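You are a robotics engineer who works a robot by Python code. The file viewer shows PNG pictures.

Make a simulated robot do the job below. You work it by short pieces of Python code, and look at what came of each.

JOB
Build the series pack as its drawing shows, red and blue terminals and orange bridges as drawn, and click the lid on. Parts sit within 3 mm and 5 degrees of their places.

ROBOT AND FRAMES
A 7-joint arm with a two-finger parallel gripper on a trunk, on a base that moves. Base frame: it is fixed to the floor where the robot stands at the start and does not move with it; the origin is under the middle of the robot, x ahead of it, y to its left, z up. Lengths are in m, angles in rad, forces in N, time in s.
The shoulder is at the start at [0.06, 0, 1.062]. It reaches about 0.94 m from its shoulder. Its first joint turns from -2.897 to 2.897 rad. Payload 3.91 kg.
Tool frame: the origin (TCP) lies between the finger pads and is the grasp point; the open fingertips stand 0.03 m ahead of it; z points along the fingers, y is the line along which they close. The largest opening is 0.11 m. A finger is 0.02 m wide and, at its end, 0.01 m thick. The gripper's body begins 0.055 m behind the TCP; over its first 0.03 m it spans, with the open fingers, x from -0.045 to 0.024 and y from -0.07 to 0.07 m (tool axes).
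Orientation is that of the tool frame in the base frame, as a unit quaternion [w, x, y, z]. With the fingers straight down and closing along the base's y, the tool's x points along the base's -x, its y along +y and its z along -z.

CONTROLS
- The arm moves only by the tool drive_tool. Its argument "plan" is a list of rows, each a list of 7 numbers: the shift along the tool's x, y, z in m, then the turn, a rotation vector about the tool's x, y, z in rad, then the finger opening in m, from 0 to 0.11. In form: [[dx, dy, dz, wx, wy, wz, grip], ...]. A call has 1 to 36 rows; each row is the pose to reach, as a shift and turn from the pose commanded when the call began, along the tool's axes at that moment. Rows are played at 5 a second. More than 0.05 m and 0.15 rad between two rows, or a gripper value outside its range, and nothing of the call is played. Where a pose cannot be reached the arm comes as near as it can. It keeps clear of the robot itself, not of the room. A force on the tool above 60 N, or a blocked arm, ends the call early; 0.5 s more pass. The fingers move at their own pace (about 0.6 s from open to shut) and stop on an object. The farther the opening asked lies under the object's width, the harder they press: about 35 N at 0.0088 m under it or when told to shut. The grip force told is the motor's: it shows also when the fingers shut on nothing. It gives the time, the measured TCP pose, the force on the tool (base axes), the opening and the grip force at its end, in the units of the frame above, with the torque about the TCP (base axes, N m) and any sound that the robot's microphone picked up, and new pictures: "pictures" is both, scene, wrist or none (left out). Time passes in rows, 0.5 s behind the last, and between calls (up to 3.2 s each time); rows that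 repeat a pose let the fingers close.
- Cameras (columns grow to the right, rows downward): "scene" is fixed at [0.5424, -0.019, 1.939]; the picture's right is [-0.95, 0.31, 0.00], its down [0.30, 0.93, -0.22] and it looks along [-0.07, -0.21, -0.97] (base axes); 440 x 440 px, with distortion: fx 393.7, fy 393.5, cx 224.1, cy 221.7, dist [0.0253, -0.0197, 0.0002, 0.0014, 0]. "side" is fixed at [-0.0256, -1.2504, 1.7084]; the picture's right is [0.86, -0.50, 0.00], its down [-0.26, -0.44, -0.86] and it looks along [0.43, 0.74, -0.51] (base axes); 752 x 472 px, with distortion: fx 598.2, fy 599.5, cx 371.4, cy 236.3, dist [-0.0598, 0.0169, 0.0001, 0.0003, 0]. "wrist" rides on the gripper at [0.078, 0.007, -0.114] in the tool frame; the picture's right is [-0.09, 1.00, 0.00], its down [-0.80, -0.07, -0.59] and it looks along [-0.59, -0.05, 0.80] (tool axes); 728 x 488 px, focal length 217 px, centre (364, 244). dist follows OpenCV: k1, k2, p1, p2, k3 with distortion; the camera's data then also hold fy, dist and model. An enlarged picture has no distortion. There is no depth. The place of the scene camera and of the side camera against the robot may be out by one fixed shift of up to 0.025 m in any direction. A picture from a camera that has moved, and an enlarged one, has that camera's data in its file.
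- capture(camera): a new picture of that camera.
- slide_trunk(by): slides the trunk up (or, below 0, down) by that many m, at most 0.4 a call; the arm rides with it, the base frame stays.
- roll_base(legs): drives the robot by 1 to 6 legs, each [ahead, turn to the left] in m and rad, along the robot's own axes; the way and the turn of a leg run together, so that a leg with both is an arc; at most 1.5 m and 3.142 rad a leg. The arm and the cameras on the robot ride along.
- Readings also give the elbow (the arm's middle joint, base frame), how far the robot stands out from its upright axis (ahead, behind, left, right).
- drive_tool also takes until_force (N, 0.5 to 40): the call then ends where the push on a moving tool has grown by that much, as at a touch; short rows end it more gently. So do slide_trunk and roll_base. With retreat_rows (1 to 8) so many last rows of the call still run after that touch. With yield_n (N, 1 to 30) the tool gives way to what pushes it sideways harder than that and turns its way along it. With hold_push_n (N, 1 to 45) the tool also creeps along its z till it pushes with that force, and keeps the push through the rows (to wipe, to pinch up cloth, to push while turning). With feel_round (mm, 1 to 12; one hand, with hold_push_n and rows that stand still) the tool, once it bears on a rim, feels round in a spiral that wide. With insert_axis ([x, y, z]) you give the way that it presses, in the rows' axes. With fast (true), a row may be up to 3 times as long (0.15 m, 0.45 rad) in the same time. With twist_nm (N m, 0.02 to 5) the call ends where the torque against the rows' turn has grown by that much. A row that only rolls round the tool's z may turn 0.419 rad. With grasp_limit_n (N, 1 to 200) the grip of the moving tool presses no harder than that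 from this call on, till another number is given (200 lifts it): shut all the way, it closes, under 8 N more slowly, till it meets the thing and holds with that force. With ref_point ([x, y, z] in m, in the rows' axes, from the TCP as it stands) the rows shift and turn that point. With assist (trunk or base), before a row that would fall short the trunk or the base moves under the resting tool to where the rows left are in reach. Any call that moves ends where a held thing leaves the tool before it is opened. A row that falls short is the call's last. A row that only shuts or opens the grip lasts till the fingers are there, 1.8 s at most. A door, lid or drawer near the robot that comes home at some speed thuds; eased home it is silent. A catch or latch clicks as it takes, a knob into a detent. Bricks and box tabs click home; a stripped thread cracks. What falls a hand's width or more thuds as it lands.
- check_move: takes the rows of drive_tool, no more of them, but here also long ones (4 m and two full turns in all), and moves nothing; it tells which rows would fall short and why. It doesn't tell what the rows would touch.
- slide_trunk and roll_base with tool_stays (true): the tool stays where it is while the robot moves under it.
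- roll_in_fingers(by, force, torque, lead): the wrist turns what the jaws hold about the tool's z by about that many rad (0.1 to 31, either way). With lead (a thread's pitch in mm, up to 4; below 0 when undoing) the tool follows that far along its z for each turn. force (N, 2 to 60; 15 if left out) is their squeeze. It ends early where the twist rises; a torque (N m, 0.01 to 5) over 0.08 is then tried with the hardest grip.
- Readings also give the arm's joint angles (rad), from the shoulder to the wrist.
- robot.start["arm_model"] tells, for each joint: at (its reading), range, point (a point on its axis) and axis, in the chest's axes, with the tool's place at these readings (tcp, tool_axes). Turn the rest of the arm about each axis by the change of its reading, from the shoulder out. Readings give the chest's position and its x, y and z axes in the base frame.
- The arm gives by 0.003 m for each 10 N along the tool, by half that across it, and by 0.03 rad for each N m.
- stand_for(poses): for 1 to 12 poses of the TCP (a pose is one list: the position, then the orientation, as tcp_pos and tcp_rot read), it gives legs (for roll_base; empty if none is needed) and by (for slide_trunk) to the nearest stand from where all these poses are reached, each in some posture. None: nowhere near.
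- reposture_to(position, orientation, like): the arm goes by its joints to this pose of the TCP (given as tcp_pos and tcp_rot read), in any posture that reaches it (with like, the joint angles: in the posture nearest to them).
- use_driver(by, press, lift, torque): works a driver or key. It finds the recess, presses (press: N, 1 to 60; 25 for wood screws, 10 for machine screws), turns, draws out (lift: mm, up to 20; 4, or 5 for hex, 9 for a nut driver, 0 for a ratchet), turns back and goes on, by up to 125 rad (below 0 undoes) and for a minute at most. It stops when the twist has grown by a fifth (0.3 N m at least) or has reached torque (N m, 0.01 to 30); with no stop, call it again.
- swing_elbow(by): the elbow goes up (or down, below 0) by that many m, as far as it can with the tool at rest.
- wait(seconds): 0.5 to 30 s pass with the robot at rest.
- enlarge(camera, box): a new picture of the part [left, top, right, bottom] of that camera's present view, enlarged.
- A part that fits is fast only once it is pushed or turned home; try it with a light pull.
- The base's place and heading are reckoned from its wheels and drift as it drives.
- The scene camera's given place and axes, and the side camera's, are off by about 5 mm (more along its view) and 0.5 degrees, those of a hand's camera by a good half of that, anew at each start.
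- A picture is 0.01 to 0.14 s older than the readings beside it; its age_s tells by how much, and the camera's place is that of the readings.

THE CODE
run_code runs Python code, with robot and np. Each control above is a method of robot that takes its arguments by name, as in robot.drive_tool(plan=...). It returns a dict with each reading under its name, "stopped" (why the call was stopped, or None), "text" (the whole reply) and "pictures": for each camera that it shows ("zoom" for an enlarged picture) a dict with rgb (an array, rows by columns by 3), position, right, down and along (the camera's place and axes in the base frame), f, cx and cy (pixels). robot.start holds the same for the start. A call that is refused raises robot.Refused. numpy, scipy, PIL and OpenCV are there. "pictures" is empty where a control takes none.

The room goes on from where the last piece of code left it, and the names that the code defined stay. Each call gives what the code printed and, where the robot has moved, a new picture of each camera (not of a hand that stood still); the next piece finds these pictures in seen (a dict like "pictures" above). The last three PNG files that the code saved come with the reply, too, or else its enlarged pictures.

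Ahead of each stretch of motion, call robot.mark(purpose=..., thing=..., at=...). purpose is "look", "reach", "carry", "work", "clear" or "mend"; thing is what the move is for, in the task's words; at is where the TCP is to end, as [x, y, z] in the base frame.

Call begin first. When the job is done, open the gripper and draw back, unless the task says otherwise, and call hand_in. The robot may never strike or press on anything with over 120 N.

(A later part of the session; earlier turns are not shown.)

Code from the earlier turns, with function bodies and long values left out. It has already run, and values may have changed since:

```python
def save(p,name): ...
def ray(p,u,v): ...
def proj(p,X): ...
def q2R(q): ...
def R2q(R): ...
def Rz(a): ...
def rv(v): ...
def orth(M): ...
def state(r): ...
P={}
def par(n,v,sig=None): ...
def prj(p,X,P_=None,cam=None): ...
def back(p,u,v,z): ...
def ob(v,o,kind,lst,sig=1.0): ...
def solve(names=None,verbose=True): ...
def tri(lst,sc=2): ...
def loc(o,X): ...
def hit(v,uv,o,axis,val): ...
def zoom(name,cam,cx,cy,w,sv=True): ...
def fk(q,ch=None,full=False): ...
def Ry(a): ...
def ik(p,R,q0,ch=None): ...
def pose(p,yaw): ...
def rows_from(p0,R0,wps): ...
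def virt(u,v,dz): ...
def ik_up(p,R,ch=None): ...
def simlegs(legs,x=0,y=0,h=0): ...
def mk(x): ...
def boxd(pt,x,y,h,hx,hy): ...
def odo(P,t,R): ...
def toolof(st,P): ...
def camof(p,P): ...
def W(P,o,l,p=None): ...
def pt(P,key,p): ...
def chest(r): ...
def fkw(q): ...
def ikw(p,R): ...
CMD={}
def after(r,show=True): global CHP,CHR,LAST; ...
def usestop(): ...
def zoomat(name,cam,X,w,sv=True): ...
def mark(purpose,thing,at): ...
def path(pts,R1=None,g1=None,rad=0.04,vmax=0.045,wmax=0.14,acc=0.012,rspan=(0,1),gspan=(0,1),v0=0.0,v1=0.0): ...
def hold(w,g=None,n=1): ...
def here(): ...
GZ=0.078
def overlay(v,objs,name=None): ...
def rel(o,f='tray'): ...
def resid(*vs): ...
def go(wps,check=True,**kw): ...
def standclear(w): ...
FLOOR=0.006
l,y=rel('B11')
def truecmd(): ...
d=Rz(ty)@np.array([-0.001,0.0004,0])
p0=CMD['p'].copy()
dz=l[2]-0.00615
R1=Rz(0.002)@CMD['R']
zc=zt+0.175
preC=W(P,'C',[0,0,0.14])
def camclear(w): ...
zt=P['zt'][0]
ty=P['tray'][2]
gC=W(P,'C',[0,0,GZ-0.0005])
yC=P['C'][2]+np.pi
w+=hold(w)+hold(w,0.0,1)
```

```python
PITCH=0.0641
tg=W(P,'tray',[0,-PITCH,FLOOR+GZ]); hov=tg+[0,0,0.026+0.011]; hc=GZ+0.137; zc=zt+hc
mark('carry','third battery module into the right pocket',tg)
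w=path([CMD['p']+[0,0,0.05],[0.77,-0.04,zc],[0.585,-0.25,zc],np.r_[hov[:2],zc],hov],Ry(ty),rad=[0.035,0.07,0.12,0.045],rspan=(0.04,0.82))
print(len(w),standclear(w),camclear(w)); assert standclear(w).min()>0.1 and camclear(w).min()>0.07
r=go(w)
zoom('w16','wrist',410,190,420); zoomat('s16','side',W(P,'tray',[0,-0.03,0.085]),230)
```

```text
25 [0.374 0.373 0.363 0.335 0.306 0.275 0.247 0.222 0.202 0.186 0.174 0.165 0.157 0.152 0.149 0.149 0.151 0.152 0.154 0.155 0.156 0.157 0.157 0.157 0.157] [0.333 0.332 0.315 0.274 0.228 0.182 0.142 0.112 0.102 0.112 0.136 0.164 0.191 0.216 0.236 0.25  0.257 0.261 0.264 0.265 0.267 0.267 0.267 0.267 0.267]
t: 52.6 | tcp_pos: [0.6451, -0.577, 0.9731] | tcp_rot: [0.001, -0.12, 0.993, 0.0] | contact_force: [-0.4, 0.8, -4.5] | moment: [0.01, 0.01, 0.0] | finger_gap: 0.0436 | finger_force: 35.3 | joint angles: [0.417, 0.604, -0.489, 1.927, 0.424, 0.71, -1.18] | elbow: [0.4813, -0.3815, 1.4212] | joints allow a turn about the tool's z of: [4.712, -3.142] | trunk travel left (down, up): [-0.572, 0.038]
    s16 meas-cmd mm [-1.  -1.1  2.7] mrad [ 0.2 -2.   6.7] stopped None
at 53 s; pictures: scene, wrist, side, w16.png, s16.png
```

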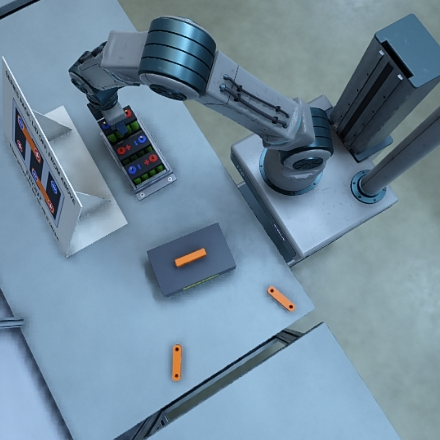

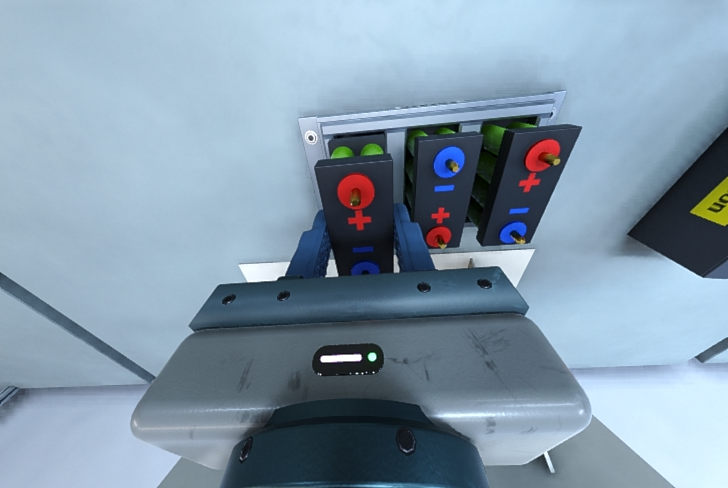

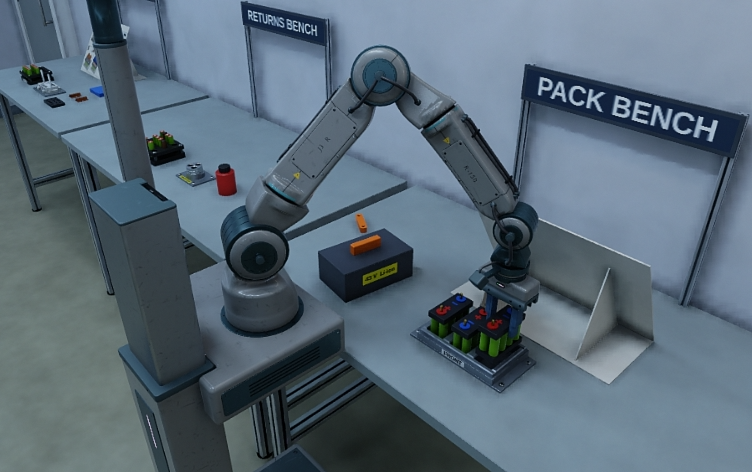

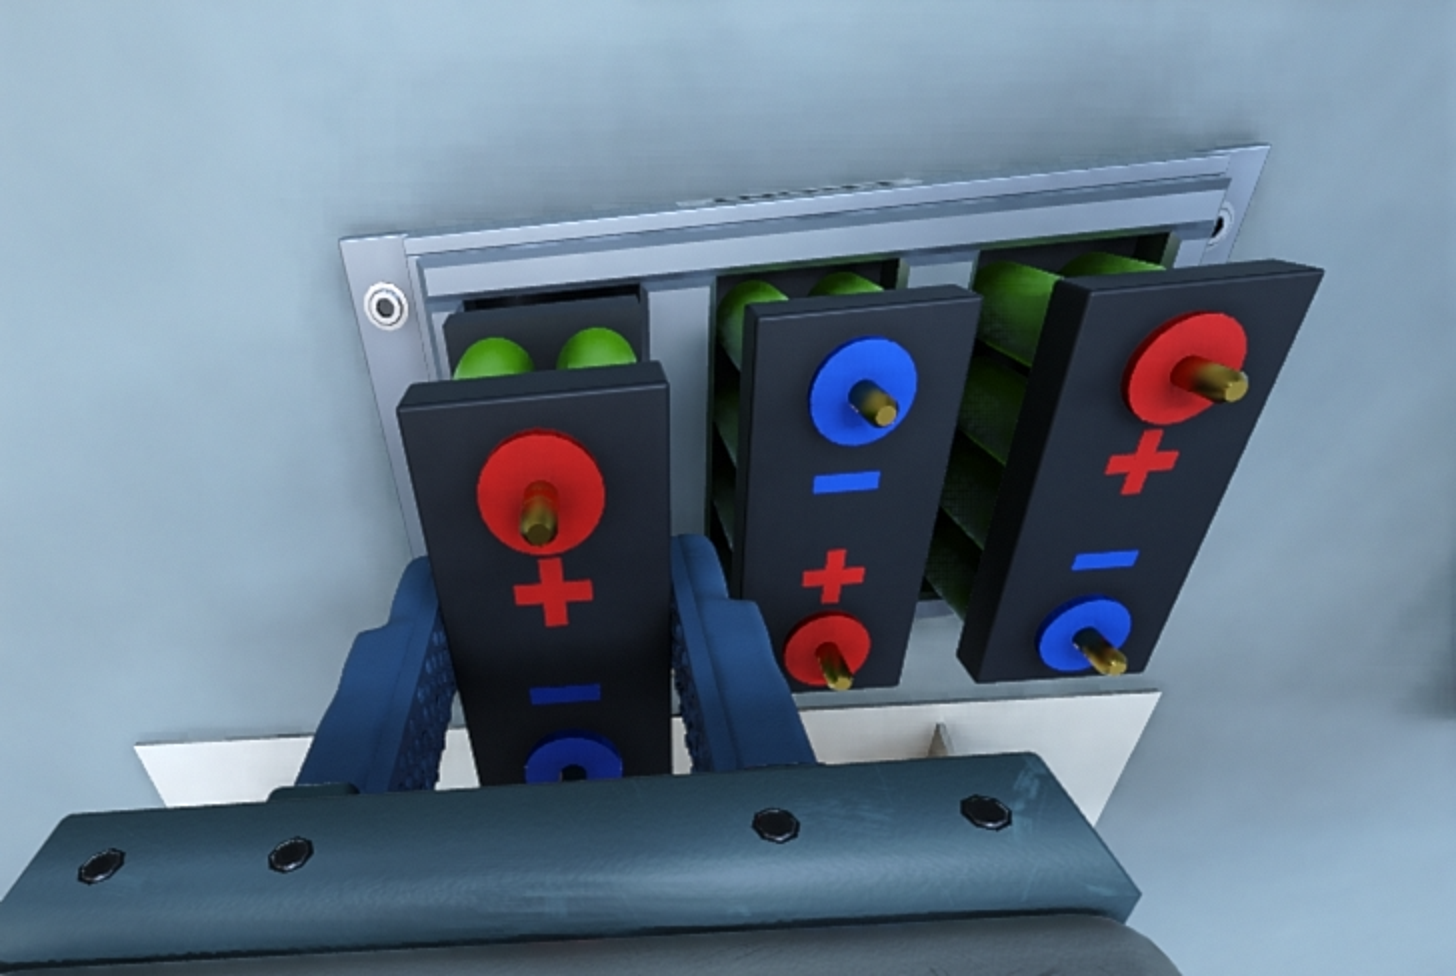

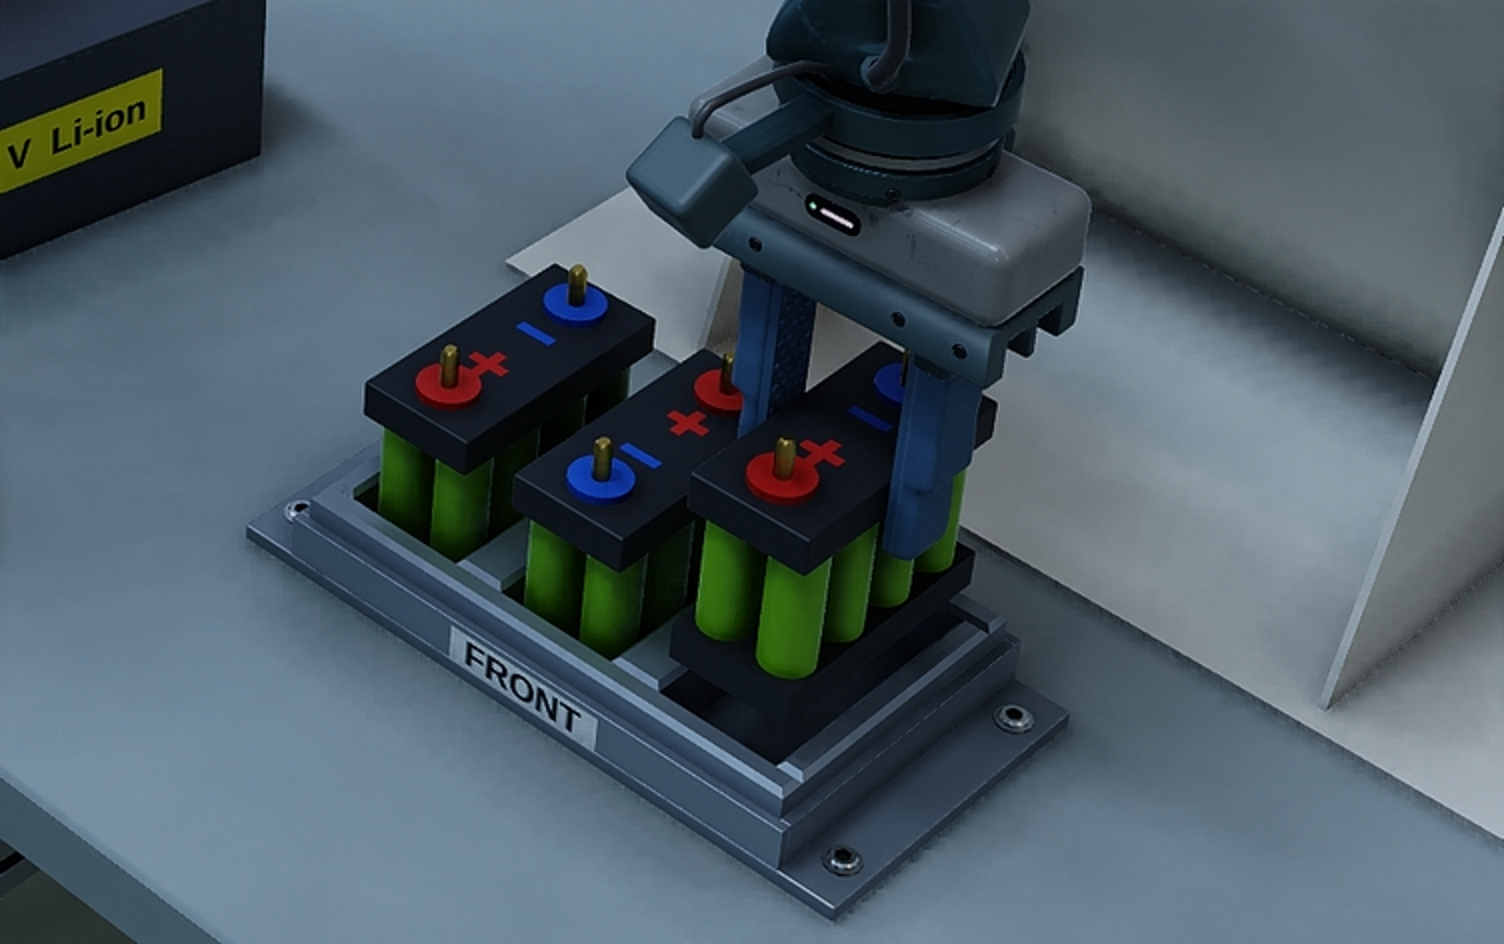

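```python
par('C16',np.r_[W(P,'tray',[0,-PITCH,0.044]),ty+np.pi,0,0],[1,1,1,1,0.01,0.01])
ob('w16','C16','c',[((1,1,1),(396,409)),((1,-1,1),(669,383)),((1,1,0),(449,312))]); ob('w16','C16','pin',[((1,),(538,533))])
ob('w16','BF','c',[((-1,-1,1),(757,319)),((-1,1,1),(982,296)),((1,1,1),(899,686))]); ob('w16','BF','pin',[((-1,),(883,415)),((1,),(840,683))])
ob('w16','AF','c',[((1,1,1),(1088,293)),((1,-1,1),(1325,270)),((-1,1,1),(975,683)),((-1,-1,1),(1143,673))]); ob('w16','AF','pin',[((1,),(1235,390)),((-1,),(1116,667))])
ob('w16','tray','tc',[((-1,-1),(338,240)),((-1,1),(1271,145))]); ob('w16','tray','ts',[((-1,-1),(384,306))]); ob('w16','tray','td',[((-1,-1,-1),(649,291)),((-1,-1,1),(709,285))])
ob('s16','C16','c',[((1,-1,1),(690,474)),((1,1,1),(806,540)),((-1,1,1),(997,404)),((1,-1,0),(669,657)),((-1,1,0),(972,582))]); ob('s16','C16','pin',[((1,),(786,439))])
ob('s16','g','gs',[((1,2),(755,244)),((-1,2),(897,319)),((-1,1),(959,351))])
solve(verbose=False); zt=P['zt'][0]; ty=P['tray'][2]
for k in ['zt','s16','tray','mod','div']: print(k,np.round(P[k],4))
rel('AF');rel('BF'); l,y=rel('C16'); resid('w16','s16'); truecmd()
```

```text
zt [0.8494]
s16 [ 0.0006 -0.0001 -0.      0.0002 -0.0006 -0.0012]
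tray [ 0.6311 -0.5135  0.2336]
mod [0.0477 0.0218 0.0717 0.0321 0.0888 0.012 ]
div [0.0464 0.0321 0.0075 0.0314]
AF in tray mm [ 0.51 63.7   6.16] yaw mrad 1.7 tilt [ 0. -0.]
BF in tray mm [-0.44 -0.32  6.17] yaw mrad 0.4 tilt [0. 0.]
C16 in tray mm [ -0.6  -65.94  45.35] yaw mrad -2.6 tilt [-8.3  1.9]
w16 C16c111[-0.3 -0.9] C16c1-11[-0.2  0.1] C16c110[0.3 0.7] C16pin1[ 0.4 -0.1] BFc-1-11[-0.3 -0.7] BFc-111[0.2 0.3] BFc111[-0.7 -0.3] BFpin-1[ 1.  -0.1] BFpin1[0.7 0.2] AFc111[ 0.7 -0.4] AFc1-11[0.1 0.1] AFc-111[-0.1  0.1] AFc-1-11[-0.2 -0.5] AFpin1[-0.4  0.1] AFpin-1[-0.2  0.6] traytc-1-1[ 0.  -0.4] traytc-11[-0.4  0.2] trayts-1-1[0.2 0.1] traytd-1-1-1[-0.4  0.5] traytd-1-11[-0.1  0.7]
s16 C16c1-11[-0.3 -0.6] C16c111[1.  0.7] C16c-111[ 0.5 -0.6] C16c1-10[ 0.5 -0.2] C16c-110[-1.1  1.1] C16pin1[-0.  -0.5] ggs12[-0.6  0. ] ggs-12[-0.3 -0. ] ggs-11[-0.7 -0. ]
true-cmd (tray axes) [-0.7 -1.   2.7] [-0.1 -2.6  5.5]
at 53 s; pictures: none, as the robot has not moved
```

```python
d=Rz(ty)@np.array([0.0004,0.0015,0]); p0=CMD['p'].copy(); dz=l[2]-0.00615; R1=rv(Rz(ty)@np.array([0.005,0,0.001]))@CMD['R']
w=[(p0+d*min(1,(i+1)/2)-[0,0,z],R1,0.0) for i,z in enumerate(list(np.linspace(0,dz,9)[1:])+[dz+0.0015])]
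r=go(w,until_force=22)
par('CF',np.r_[W(P,'tray',[0,-PITCH,0.00615]),ty+np.pi,0,0],[1,1,1,1,0.0005,0.0005])
zoomat('s17','side',W(P,'tray',[0,-0.02,0.06]),170,False); overlay('s17',[('CF','mod')])
```

```text
t: 54.6 | tcp_pos: [0.646, -0.5767, 0.9342] | tcp_rot: [0.001, -0.118, 0.993, 0.002] | contact_force: [-1.9, 0.4, 4.0] | moment: [0.13, -0.33, 0.0] | finger_gap: 0.0436 | finger_force: 34.9 | joint angles: [0.442, 0.682, -0.456, 1.934, 0.492, 0.641, -1.232] | elbow: [0.5045, -0.3878, 1.4015] | joints allow a turn about the tool's z of: [4.712, -3.142] | trunk travel left (down, up): [-0.572, 0.038]
    s17 meas-cmd mm [-0.2 -2.3  4.5] mrad [-0.7 -2.7  1.7] stopped None
at 55 s; pictures: scene, wrist, side, s17.png
```

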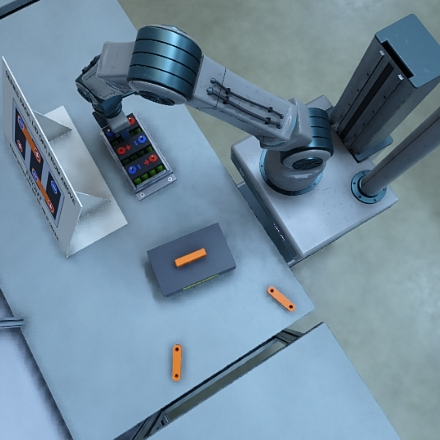

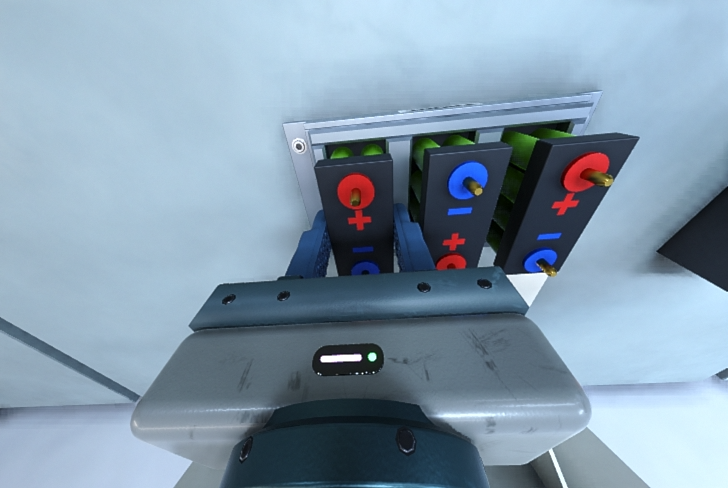

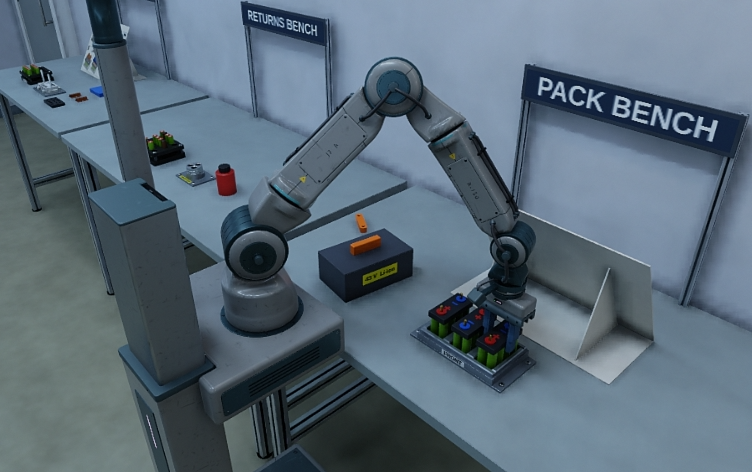

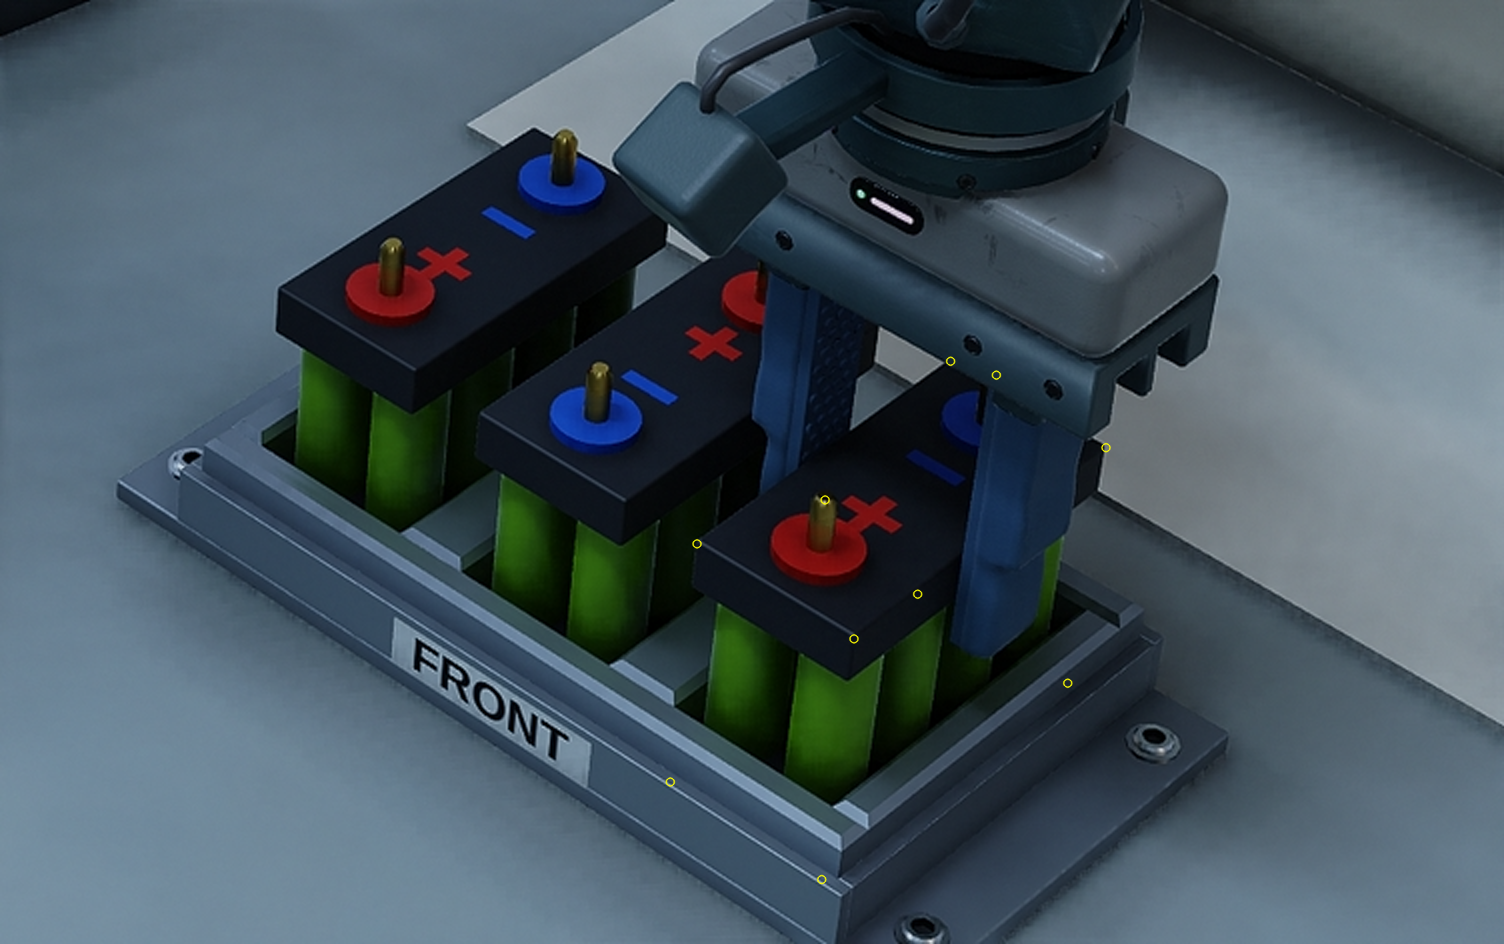

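```python
CMD['p']=CMD['p']+[0,-0.0004,0.001]
zc=zt+0.175; BZ=0.0322; y2=P['b2'][2]; pre=W(P,'b2',[0,0,0.08]); g2=W(P,'b2',[0,0,BZ])
mark('clear','third battery module',np.r_[CMD['p'][:2],zc])
r=go([(CMD['p']+[0,-0.001,0.003],CMD['R'],0.051)])
w=path([np.r_[CMD['p'][:2],zc],[0.585,-0.27,zc],np.r_[pre[:2],zc],pre],Ry(y2),0.044,rad=[0.025,0.15,0.08],rspan=(0.13,0.9),gspan=(0.25,0.3))
print(len(w),standclear(w),camclear(w)); assert standclear(w).min()>0.1 and camclear(w).min()>0.07
mark('reach','first orange bridge',g2)
r=go(w)
zoom('w19','wrist',364,190,330); zoomat('c19','scene',W(P,'tray',[0,0.0,0.06]),90); zoomat('s19','side',W(P,'tray',[0,0,0.06]),140)
```

```text
t: 55.2 | tcp_pos: [0.6463, -0.577, 0.9341] | tcp_rot: [-0.002, -0.119, 0.993, 0.005] | contact_force: [-0.6, 1.0, -0.1] | moment: [0.02, 0.03, 0.01] | finger_gap: 0.0504 | finger_force: 0.1 | joint angles: [0.44, 0.684, -0.459, 1.929, 0.487, 0.649, -1.229] | elbow: [0.5045, -0.3874, 1.4007] | joints allow a turn about the tool's z of: [4.712, -3.142] | trunk travel left (down, up): [-0.572, 0.038]
    s18 meas-cmd mm [ 0.1 -1.2  0.4] mrad [4.6 4.  3.7] stopped None
22 [0.157 0.157 0.157 0.157 0.156 0.155 0.154 0.153 0.148 0.149 0.159 0.177 0.199 0.226 0.256 0.289 0.324 0.361 0.387 0.393 0.394 0.394] [0.267 0.267 0.267 0.267 0.266 0.265 0.264 0.261 0.254 0.244 0.234 0.226 0.22  0.218 0.222 0.234 0.254 0.278 0.299 0.305 0.306 0.306]
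t: 60.0 | tcp_pos: [0.6822, 0.0671, 0.9292] | tcp_rot: [-0.001, -0.588, 0.809, 0.002] | contact_force: [0.7, 0.1, -0.9] | moment: [0.01, 0.03, 0.01] | finger_gap: 0.0458 | finger_force: 0.0 | joint angles: [-0.599, 0.833, -0.145, 1.531, 0.159, 0.792, -0.649] | elbow: [0.4602, -0.0939, 1.3575] | joints allow a turn about the tool's z of: [4.189, -3.142] | trunk travel left (down, up): [-0.572, 0.038]
    s19 meas-cmd mm [-1.3 -1.  -0.2] mrad [2.1 4.  4.8] stopped None
at 60 s; pictures: scene, wrist, side, w19.png, c19.png, s19.png
```

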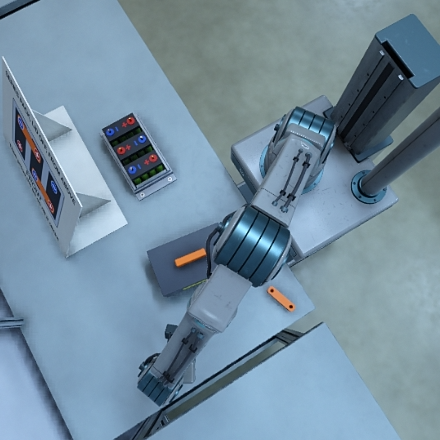

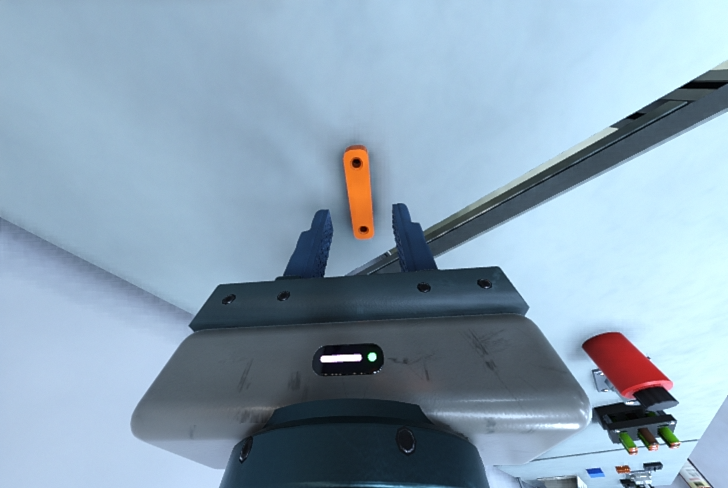

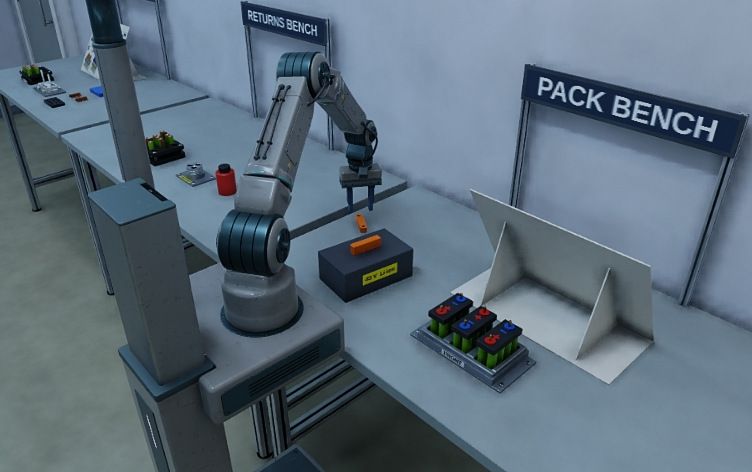

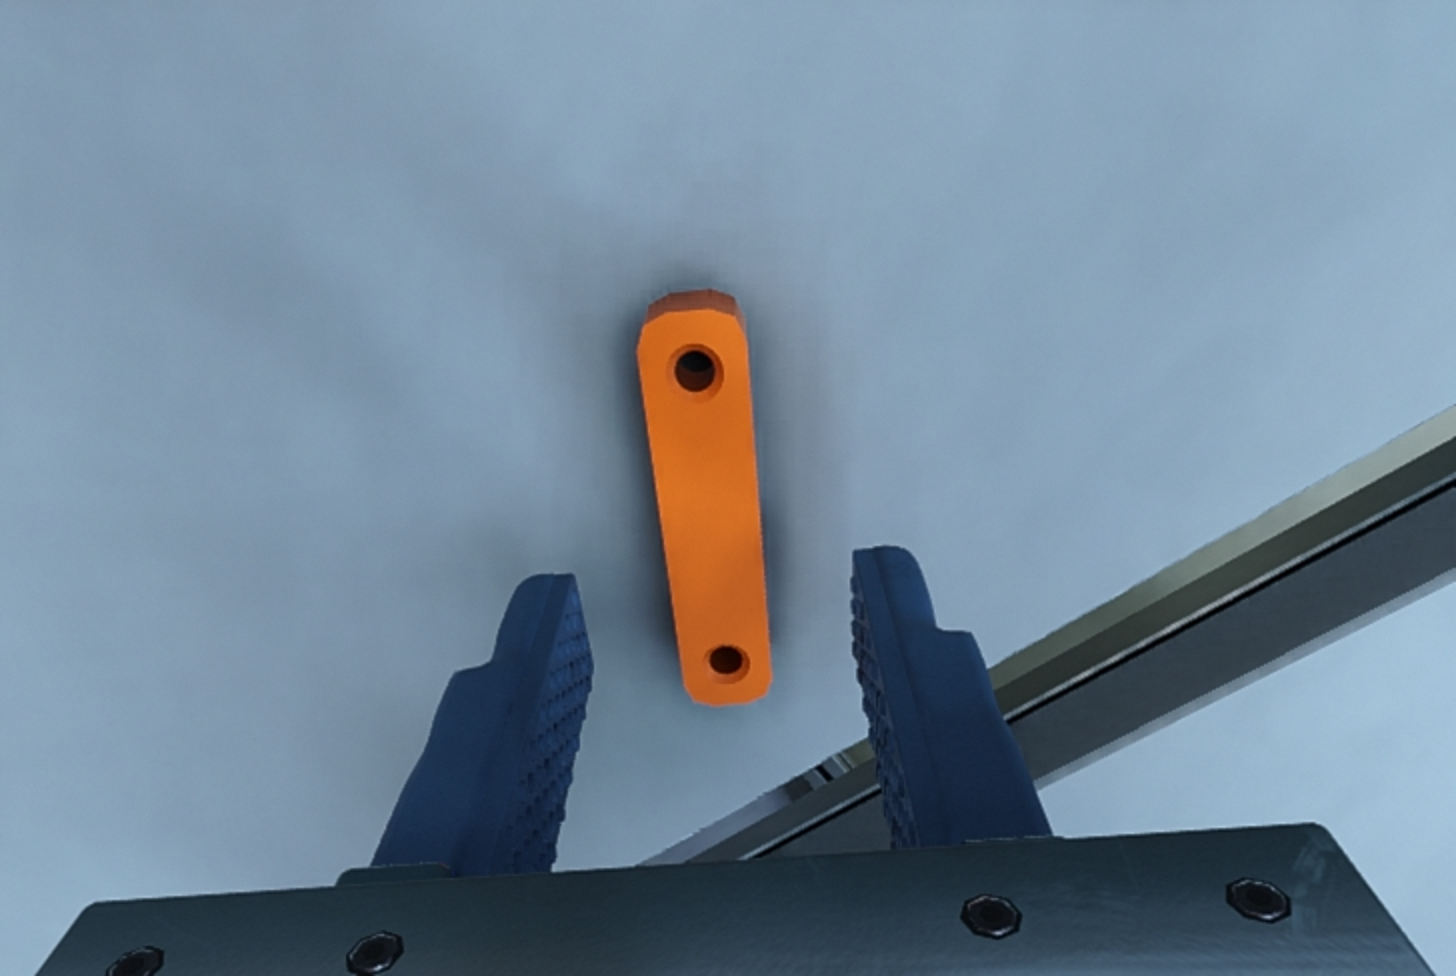

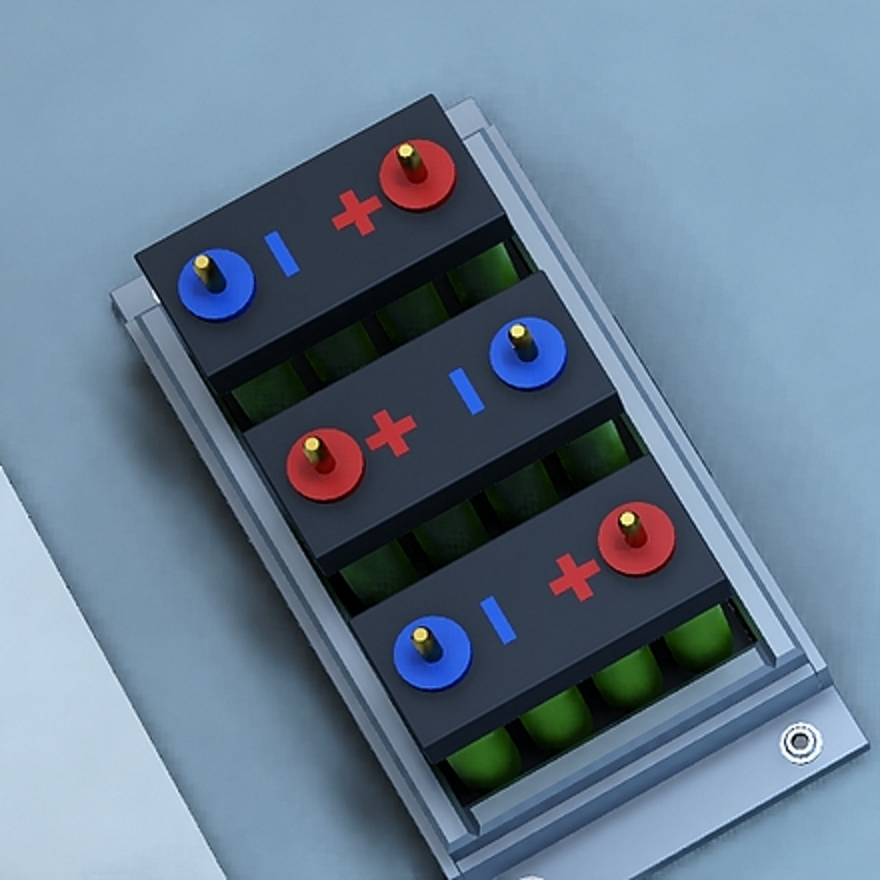

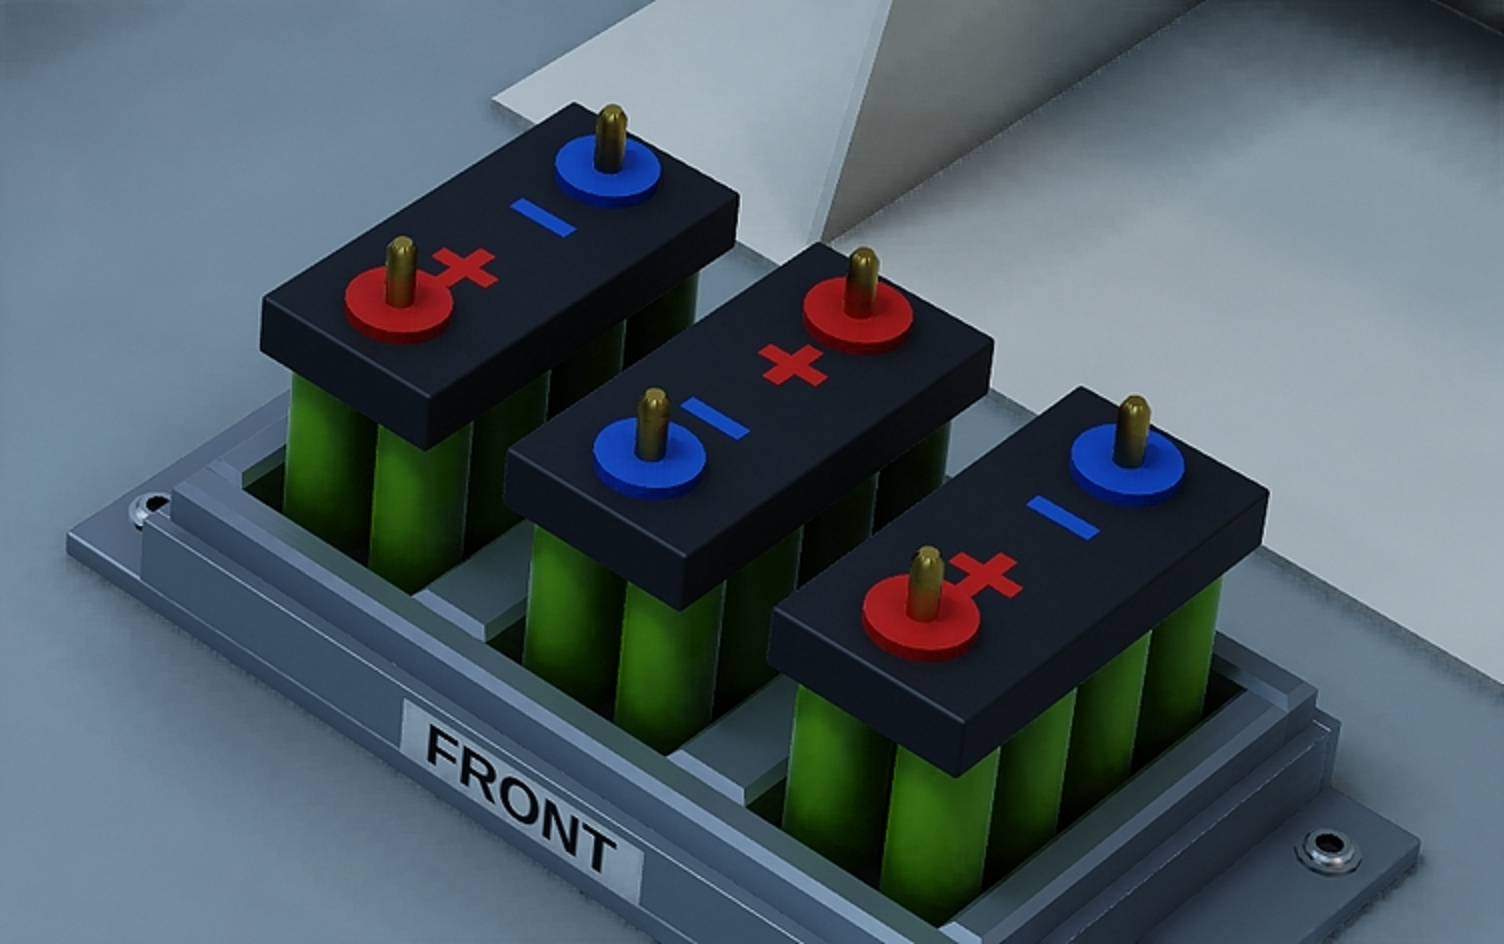

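```python
ob('w19','b2','h',[((-1,),(695,374)),((1,),(726,665))])
ob('c19','CF','pin',[((1,),(406,151)),((-1,),(202,262))]); ob('c19','CF','c',[((1,1,1),(431,93)),((-1,1,1),(133,257))])
ob('s19','CF','pin',[((1,),(928,551)),((-1,),(1135,400))]); ob('s19','CF','c',[((1,-1,1),(774,609)),((1,1,1),(962,722)),((-1,1,1),(1269,492)),((-1,-1,1),(1081,386))])
ob('s19','BF','pin',[((-1,),(655,393)),((1,),(864,252))]); ob('s19','BF','c',[((-1,1,1),(509,449)),((-1,-1,1),(686,555)),((1,-1,1),(995,339)),((1,1,1),(818,241))])
ob('s19','AF','pin',[((1,),(401,241)),((-1,),(612,108))]); ob('s19','AF','c',[((1,-1,1),(264,298)),((1,1,1),(431,398)),((-1,1,1),(740,195)),((-1,-1,1),(574,102))])
solve(verbose=False); zt=P['zt'][0]; ty=P['tray'][2]; resid('w19','c19','s19')
for k in ['zt','s19','tray','b2']: print(k,np.round(P[k],4))
rel('AF');rel('BF');rel('CF');truecmd()
g2=W(P,'b2',[0,0,BZ])+[0.0005,0.0005,0]; y2=P['b2'][2]
assert np.linalg.norm(g2[:2]-CMD['p'][:2])<0.003
w=path([g2+[0,0,0.025],g2],Ry(y2-0.003),0.040,acc=0.006,rad=0.01,gspan=(0,0.1)); w+=hold(w)+hold(w,0.0,1)
r=go(w)
zoom('w20','wrist',364,190,330)
```

```text
w19 b2h-1[ 0.2 -0.2] b2h1[0.1 0.1]
c19 CFpin1[0.  0.2] CFpin-1[-0.1  0.3] CFc111[0.3 0.4] CFc-111[ 0.4 -0.7]
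s19 CFpin1[0.1 1.1] CFpin-1[0.6 0.6] CFc1-11[-0.9 -0.8] CFc111[0.7 0.4] CFc-111[ 0.3 -1. ] CFc-1-11[-0.4 -0.5] BFpin-1[0.1 0.9] BFpin1[0.5 0.2] BFc-111[-0.8  0. ] BFc-1-11[-0.  1.] BFc1-11[-0.  0.] BFc111[-0.2 -0.2] AFpin1[0.8 1.1] AFpin-1[0.5 0.9] AFc1-11[-0.9 -0.3] AFc111[-0.8  0.1] AFc-111[-0.2 -0.5] AFc-1-11[-0.5 -0.2]
zt [0.8494]
s19 [-0.0002  0.     -0.      0.      0.0002 -0.0001]
tray [ 0.6311 -0.5135  0.2334]
b2 [0.6837 0.0681 1.2525]
AF in tray mm [ 0.51 63.67  6.18] yaw mrad 1.8 tilt [-0. -0.]
BF in tray mm [-0.44 -0.29  6.32] yaw mrad 1.2 tilt [0. 0.]
CF in tray mm [  0.08 -63.72   6.25] yaw mrad 1.7 tilt [-0.  0.]
true-cmd (tray axes) [-1.7 -0.6 -0.2] [3.  3.5 4.8]
t: 62.0 | tcp_pos: [0.6827, 0.0683, 0.8822] | tcp_rot: [-0.002, -0.584, 0.812, 0.002] | contact_force: [-0.2, -0.7, -0.3] | mean force: [0.16, -0.14, 0.26] | moment: [0.02, 0.0, 0.02] | finger_gap: 0.0196 | finger_force: 34.9 | joint angles: [-0.588, 0.92, -0.129, 1.518, 0.166, 0.717, -0.646] | elbow: [0.4737, -0.0857, 1.3248] | joints allow a turn about the tool's z of: [4.189, -3.142] | trunk travel left (down, up): [-0.572, 0.038]
    s20 meas-cmd mm [-1.5 -0.3  0.6] mrad [ 0.9  5.6 -2.5] stopped None
at 62 s; pictures: scene, wrist, side, w20.png
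```

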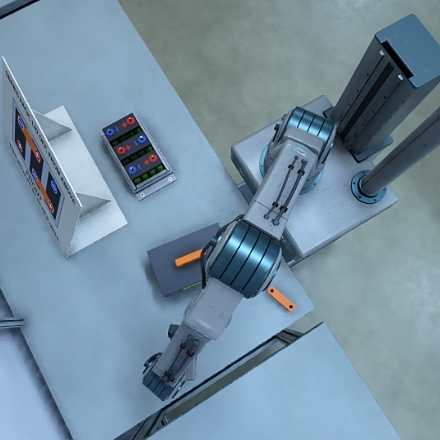

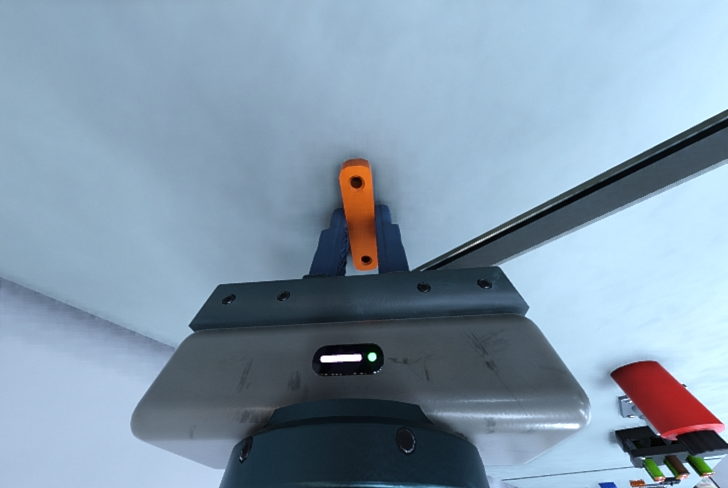

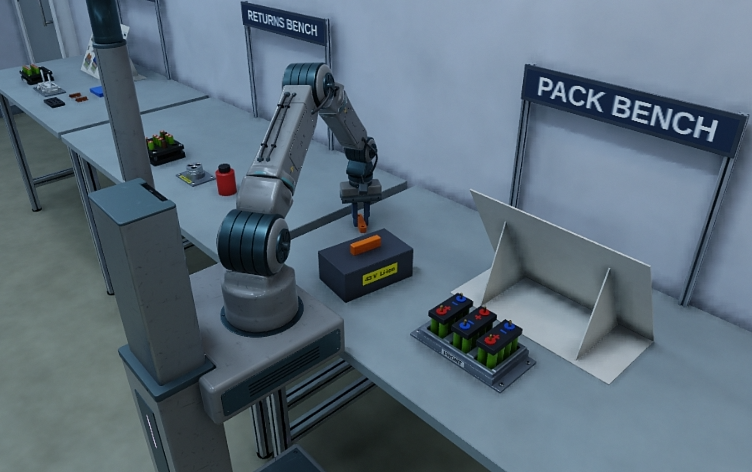

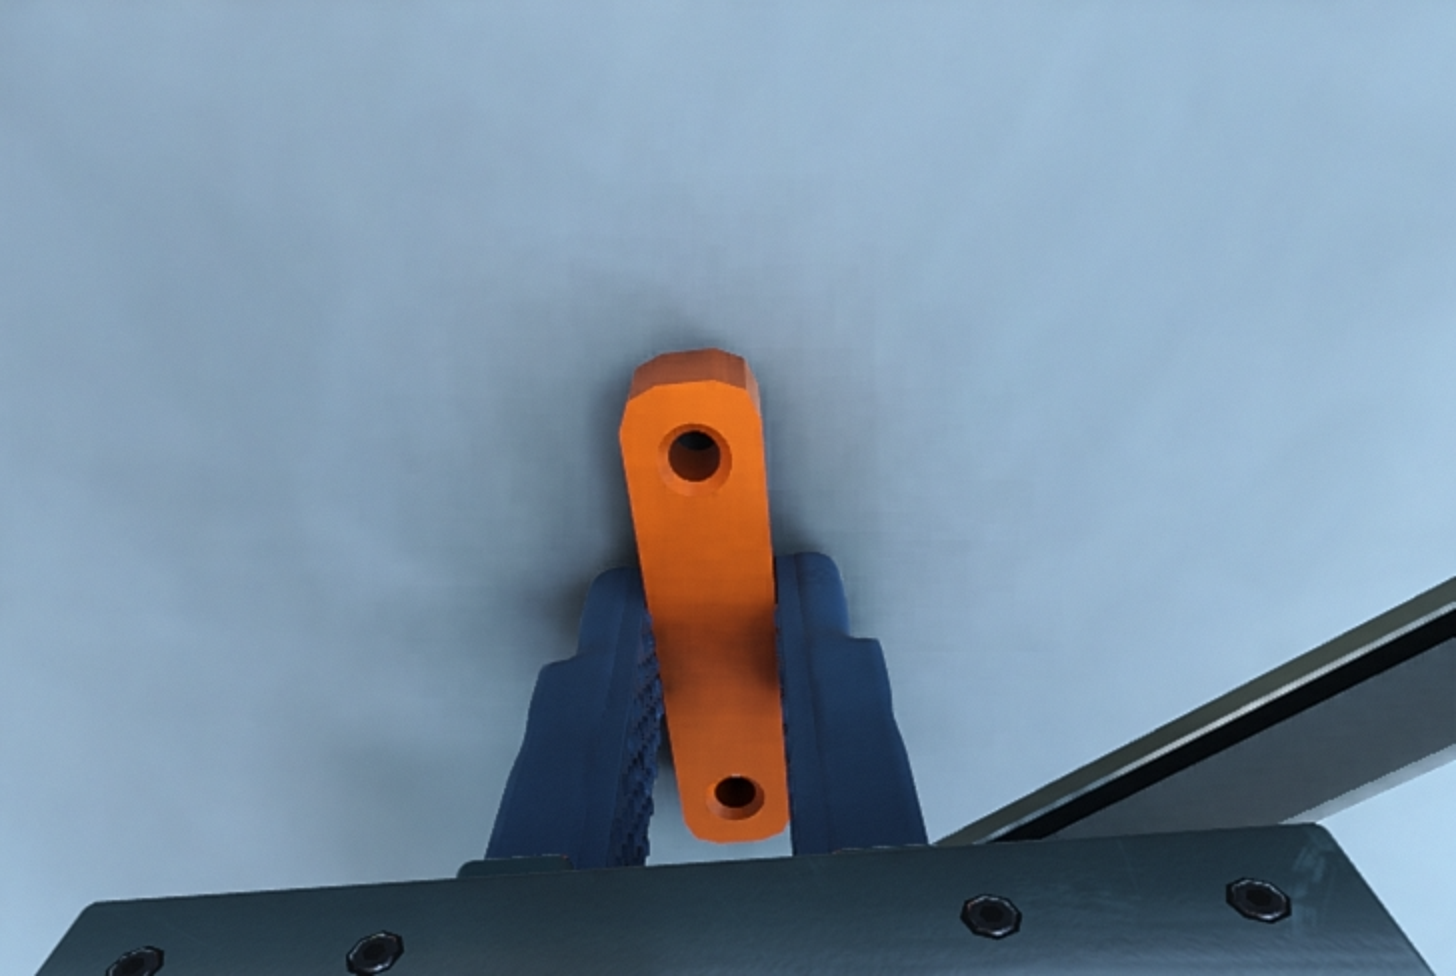

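```python
usestop(); par('b2g',P['b2'].copy()); ob('w20','b2g','h',[((-1,),(695,461)),((1,),(736,798))])
def pins(a,sa,b,sb):
    pa,pb=pt(P,(a,'pin',sa),None),pt(P,(b,'pin',sb),None); d=pa-pb; return (pa+pb)/2,np.arctan2(d[1],d[0]),np.linalg.norm(d)
m,yw,dist=pins('AF',-1,'BF',1); print(loc('tray',m),yw,dist)
hov=m+[0,0,0.008+BZ]; tg=np.r_[m[:2],zt+0.081+BZ]; zc=zt+0.175
mark('carry','first orange bridge onto the back terminals',tg)
w=path([np.r_[CMD['p'][:2],zc],[0.595,-0.26,zc],np.r_[hov[:2],zc],hov],Ry(yw),rad=[0.09,0.12,0.035],rspan=(0.15,0.85))
print(len(w),standclear(w),camclear(w)); assert standclear(w).min()>0.1 and camclear(w).min()>0.07
r=go(w)
zoom('w21','wrist',400,170,380); zoomat('s21','side',W(P,'tray',[0.02,0.02,0.11]),150)
```

```text
[0.032129   0.03174044 0.09516663] 1.7894293531450822 0.06398471264735425
19 [0.394 0.394 0.394 0.385 0.358 0.32  0.284 0.249 0.218 0.191 0.167 0.148 0.137 0.133 0.131 0.129 0.127 0.127 0.127] [0.306 0.306 0.306 0.298 0.271 0.237 0.204 0.176 0.156 0.145 0.143 0.147 0.148 0.144 0.138 0.136 0.134 0.134 0.134]
t: 66.3 | tcp_pos: [0.6557, -0.4764, 0.9852] | tcp_rot: [0.0, 0.781, -0.625, 0.0] | contact_force: [0.7, 0.3, -1.5] | moment: [-0.02, -0.04, 0.01] | finger_gap: 0.0196 | finger_force: 35.0 | joint angles: [0.408, 0.468, -0.225, 2.054, 0.171, 0.637, -2.32] | elbow: [0.4434, -0.3626, 1.4486] | joints allow a turn about the tool's z of: [6.109, -1.745] | trunk travel left (down, up): [-0.572, 0.038]
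    s21 meas-cmd mm [ 0.7 -1.2  0.4] mrad [ 0.  -0.   2.4] stopped None
at 66 s; pictures: scene, wrist, side, w21.png, s21.png
```

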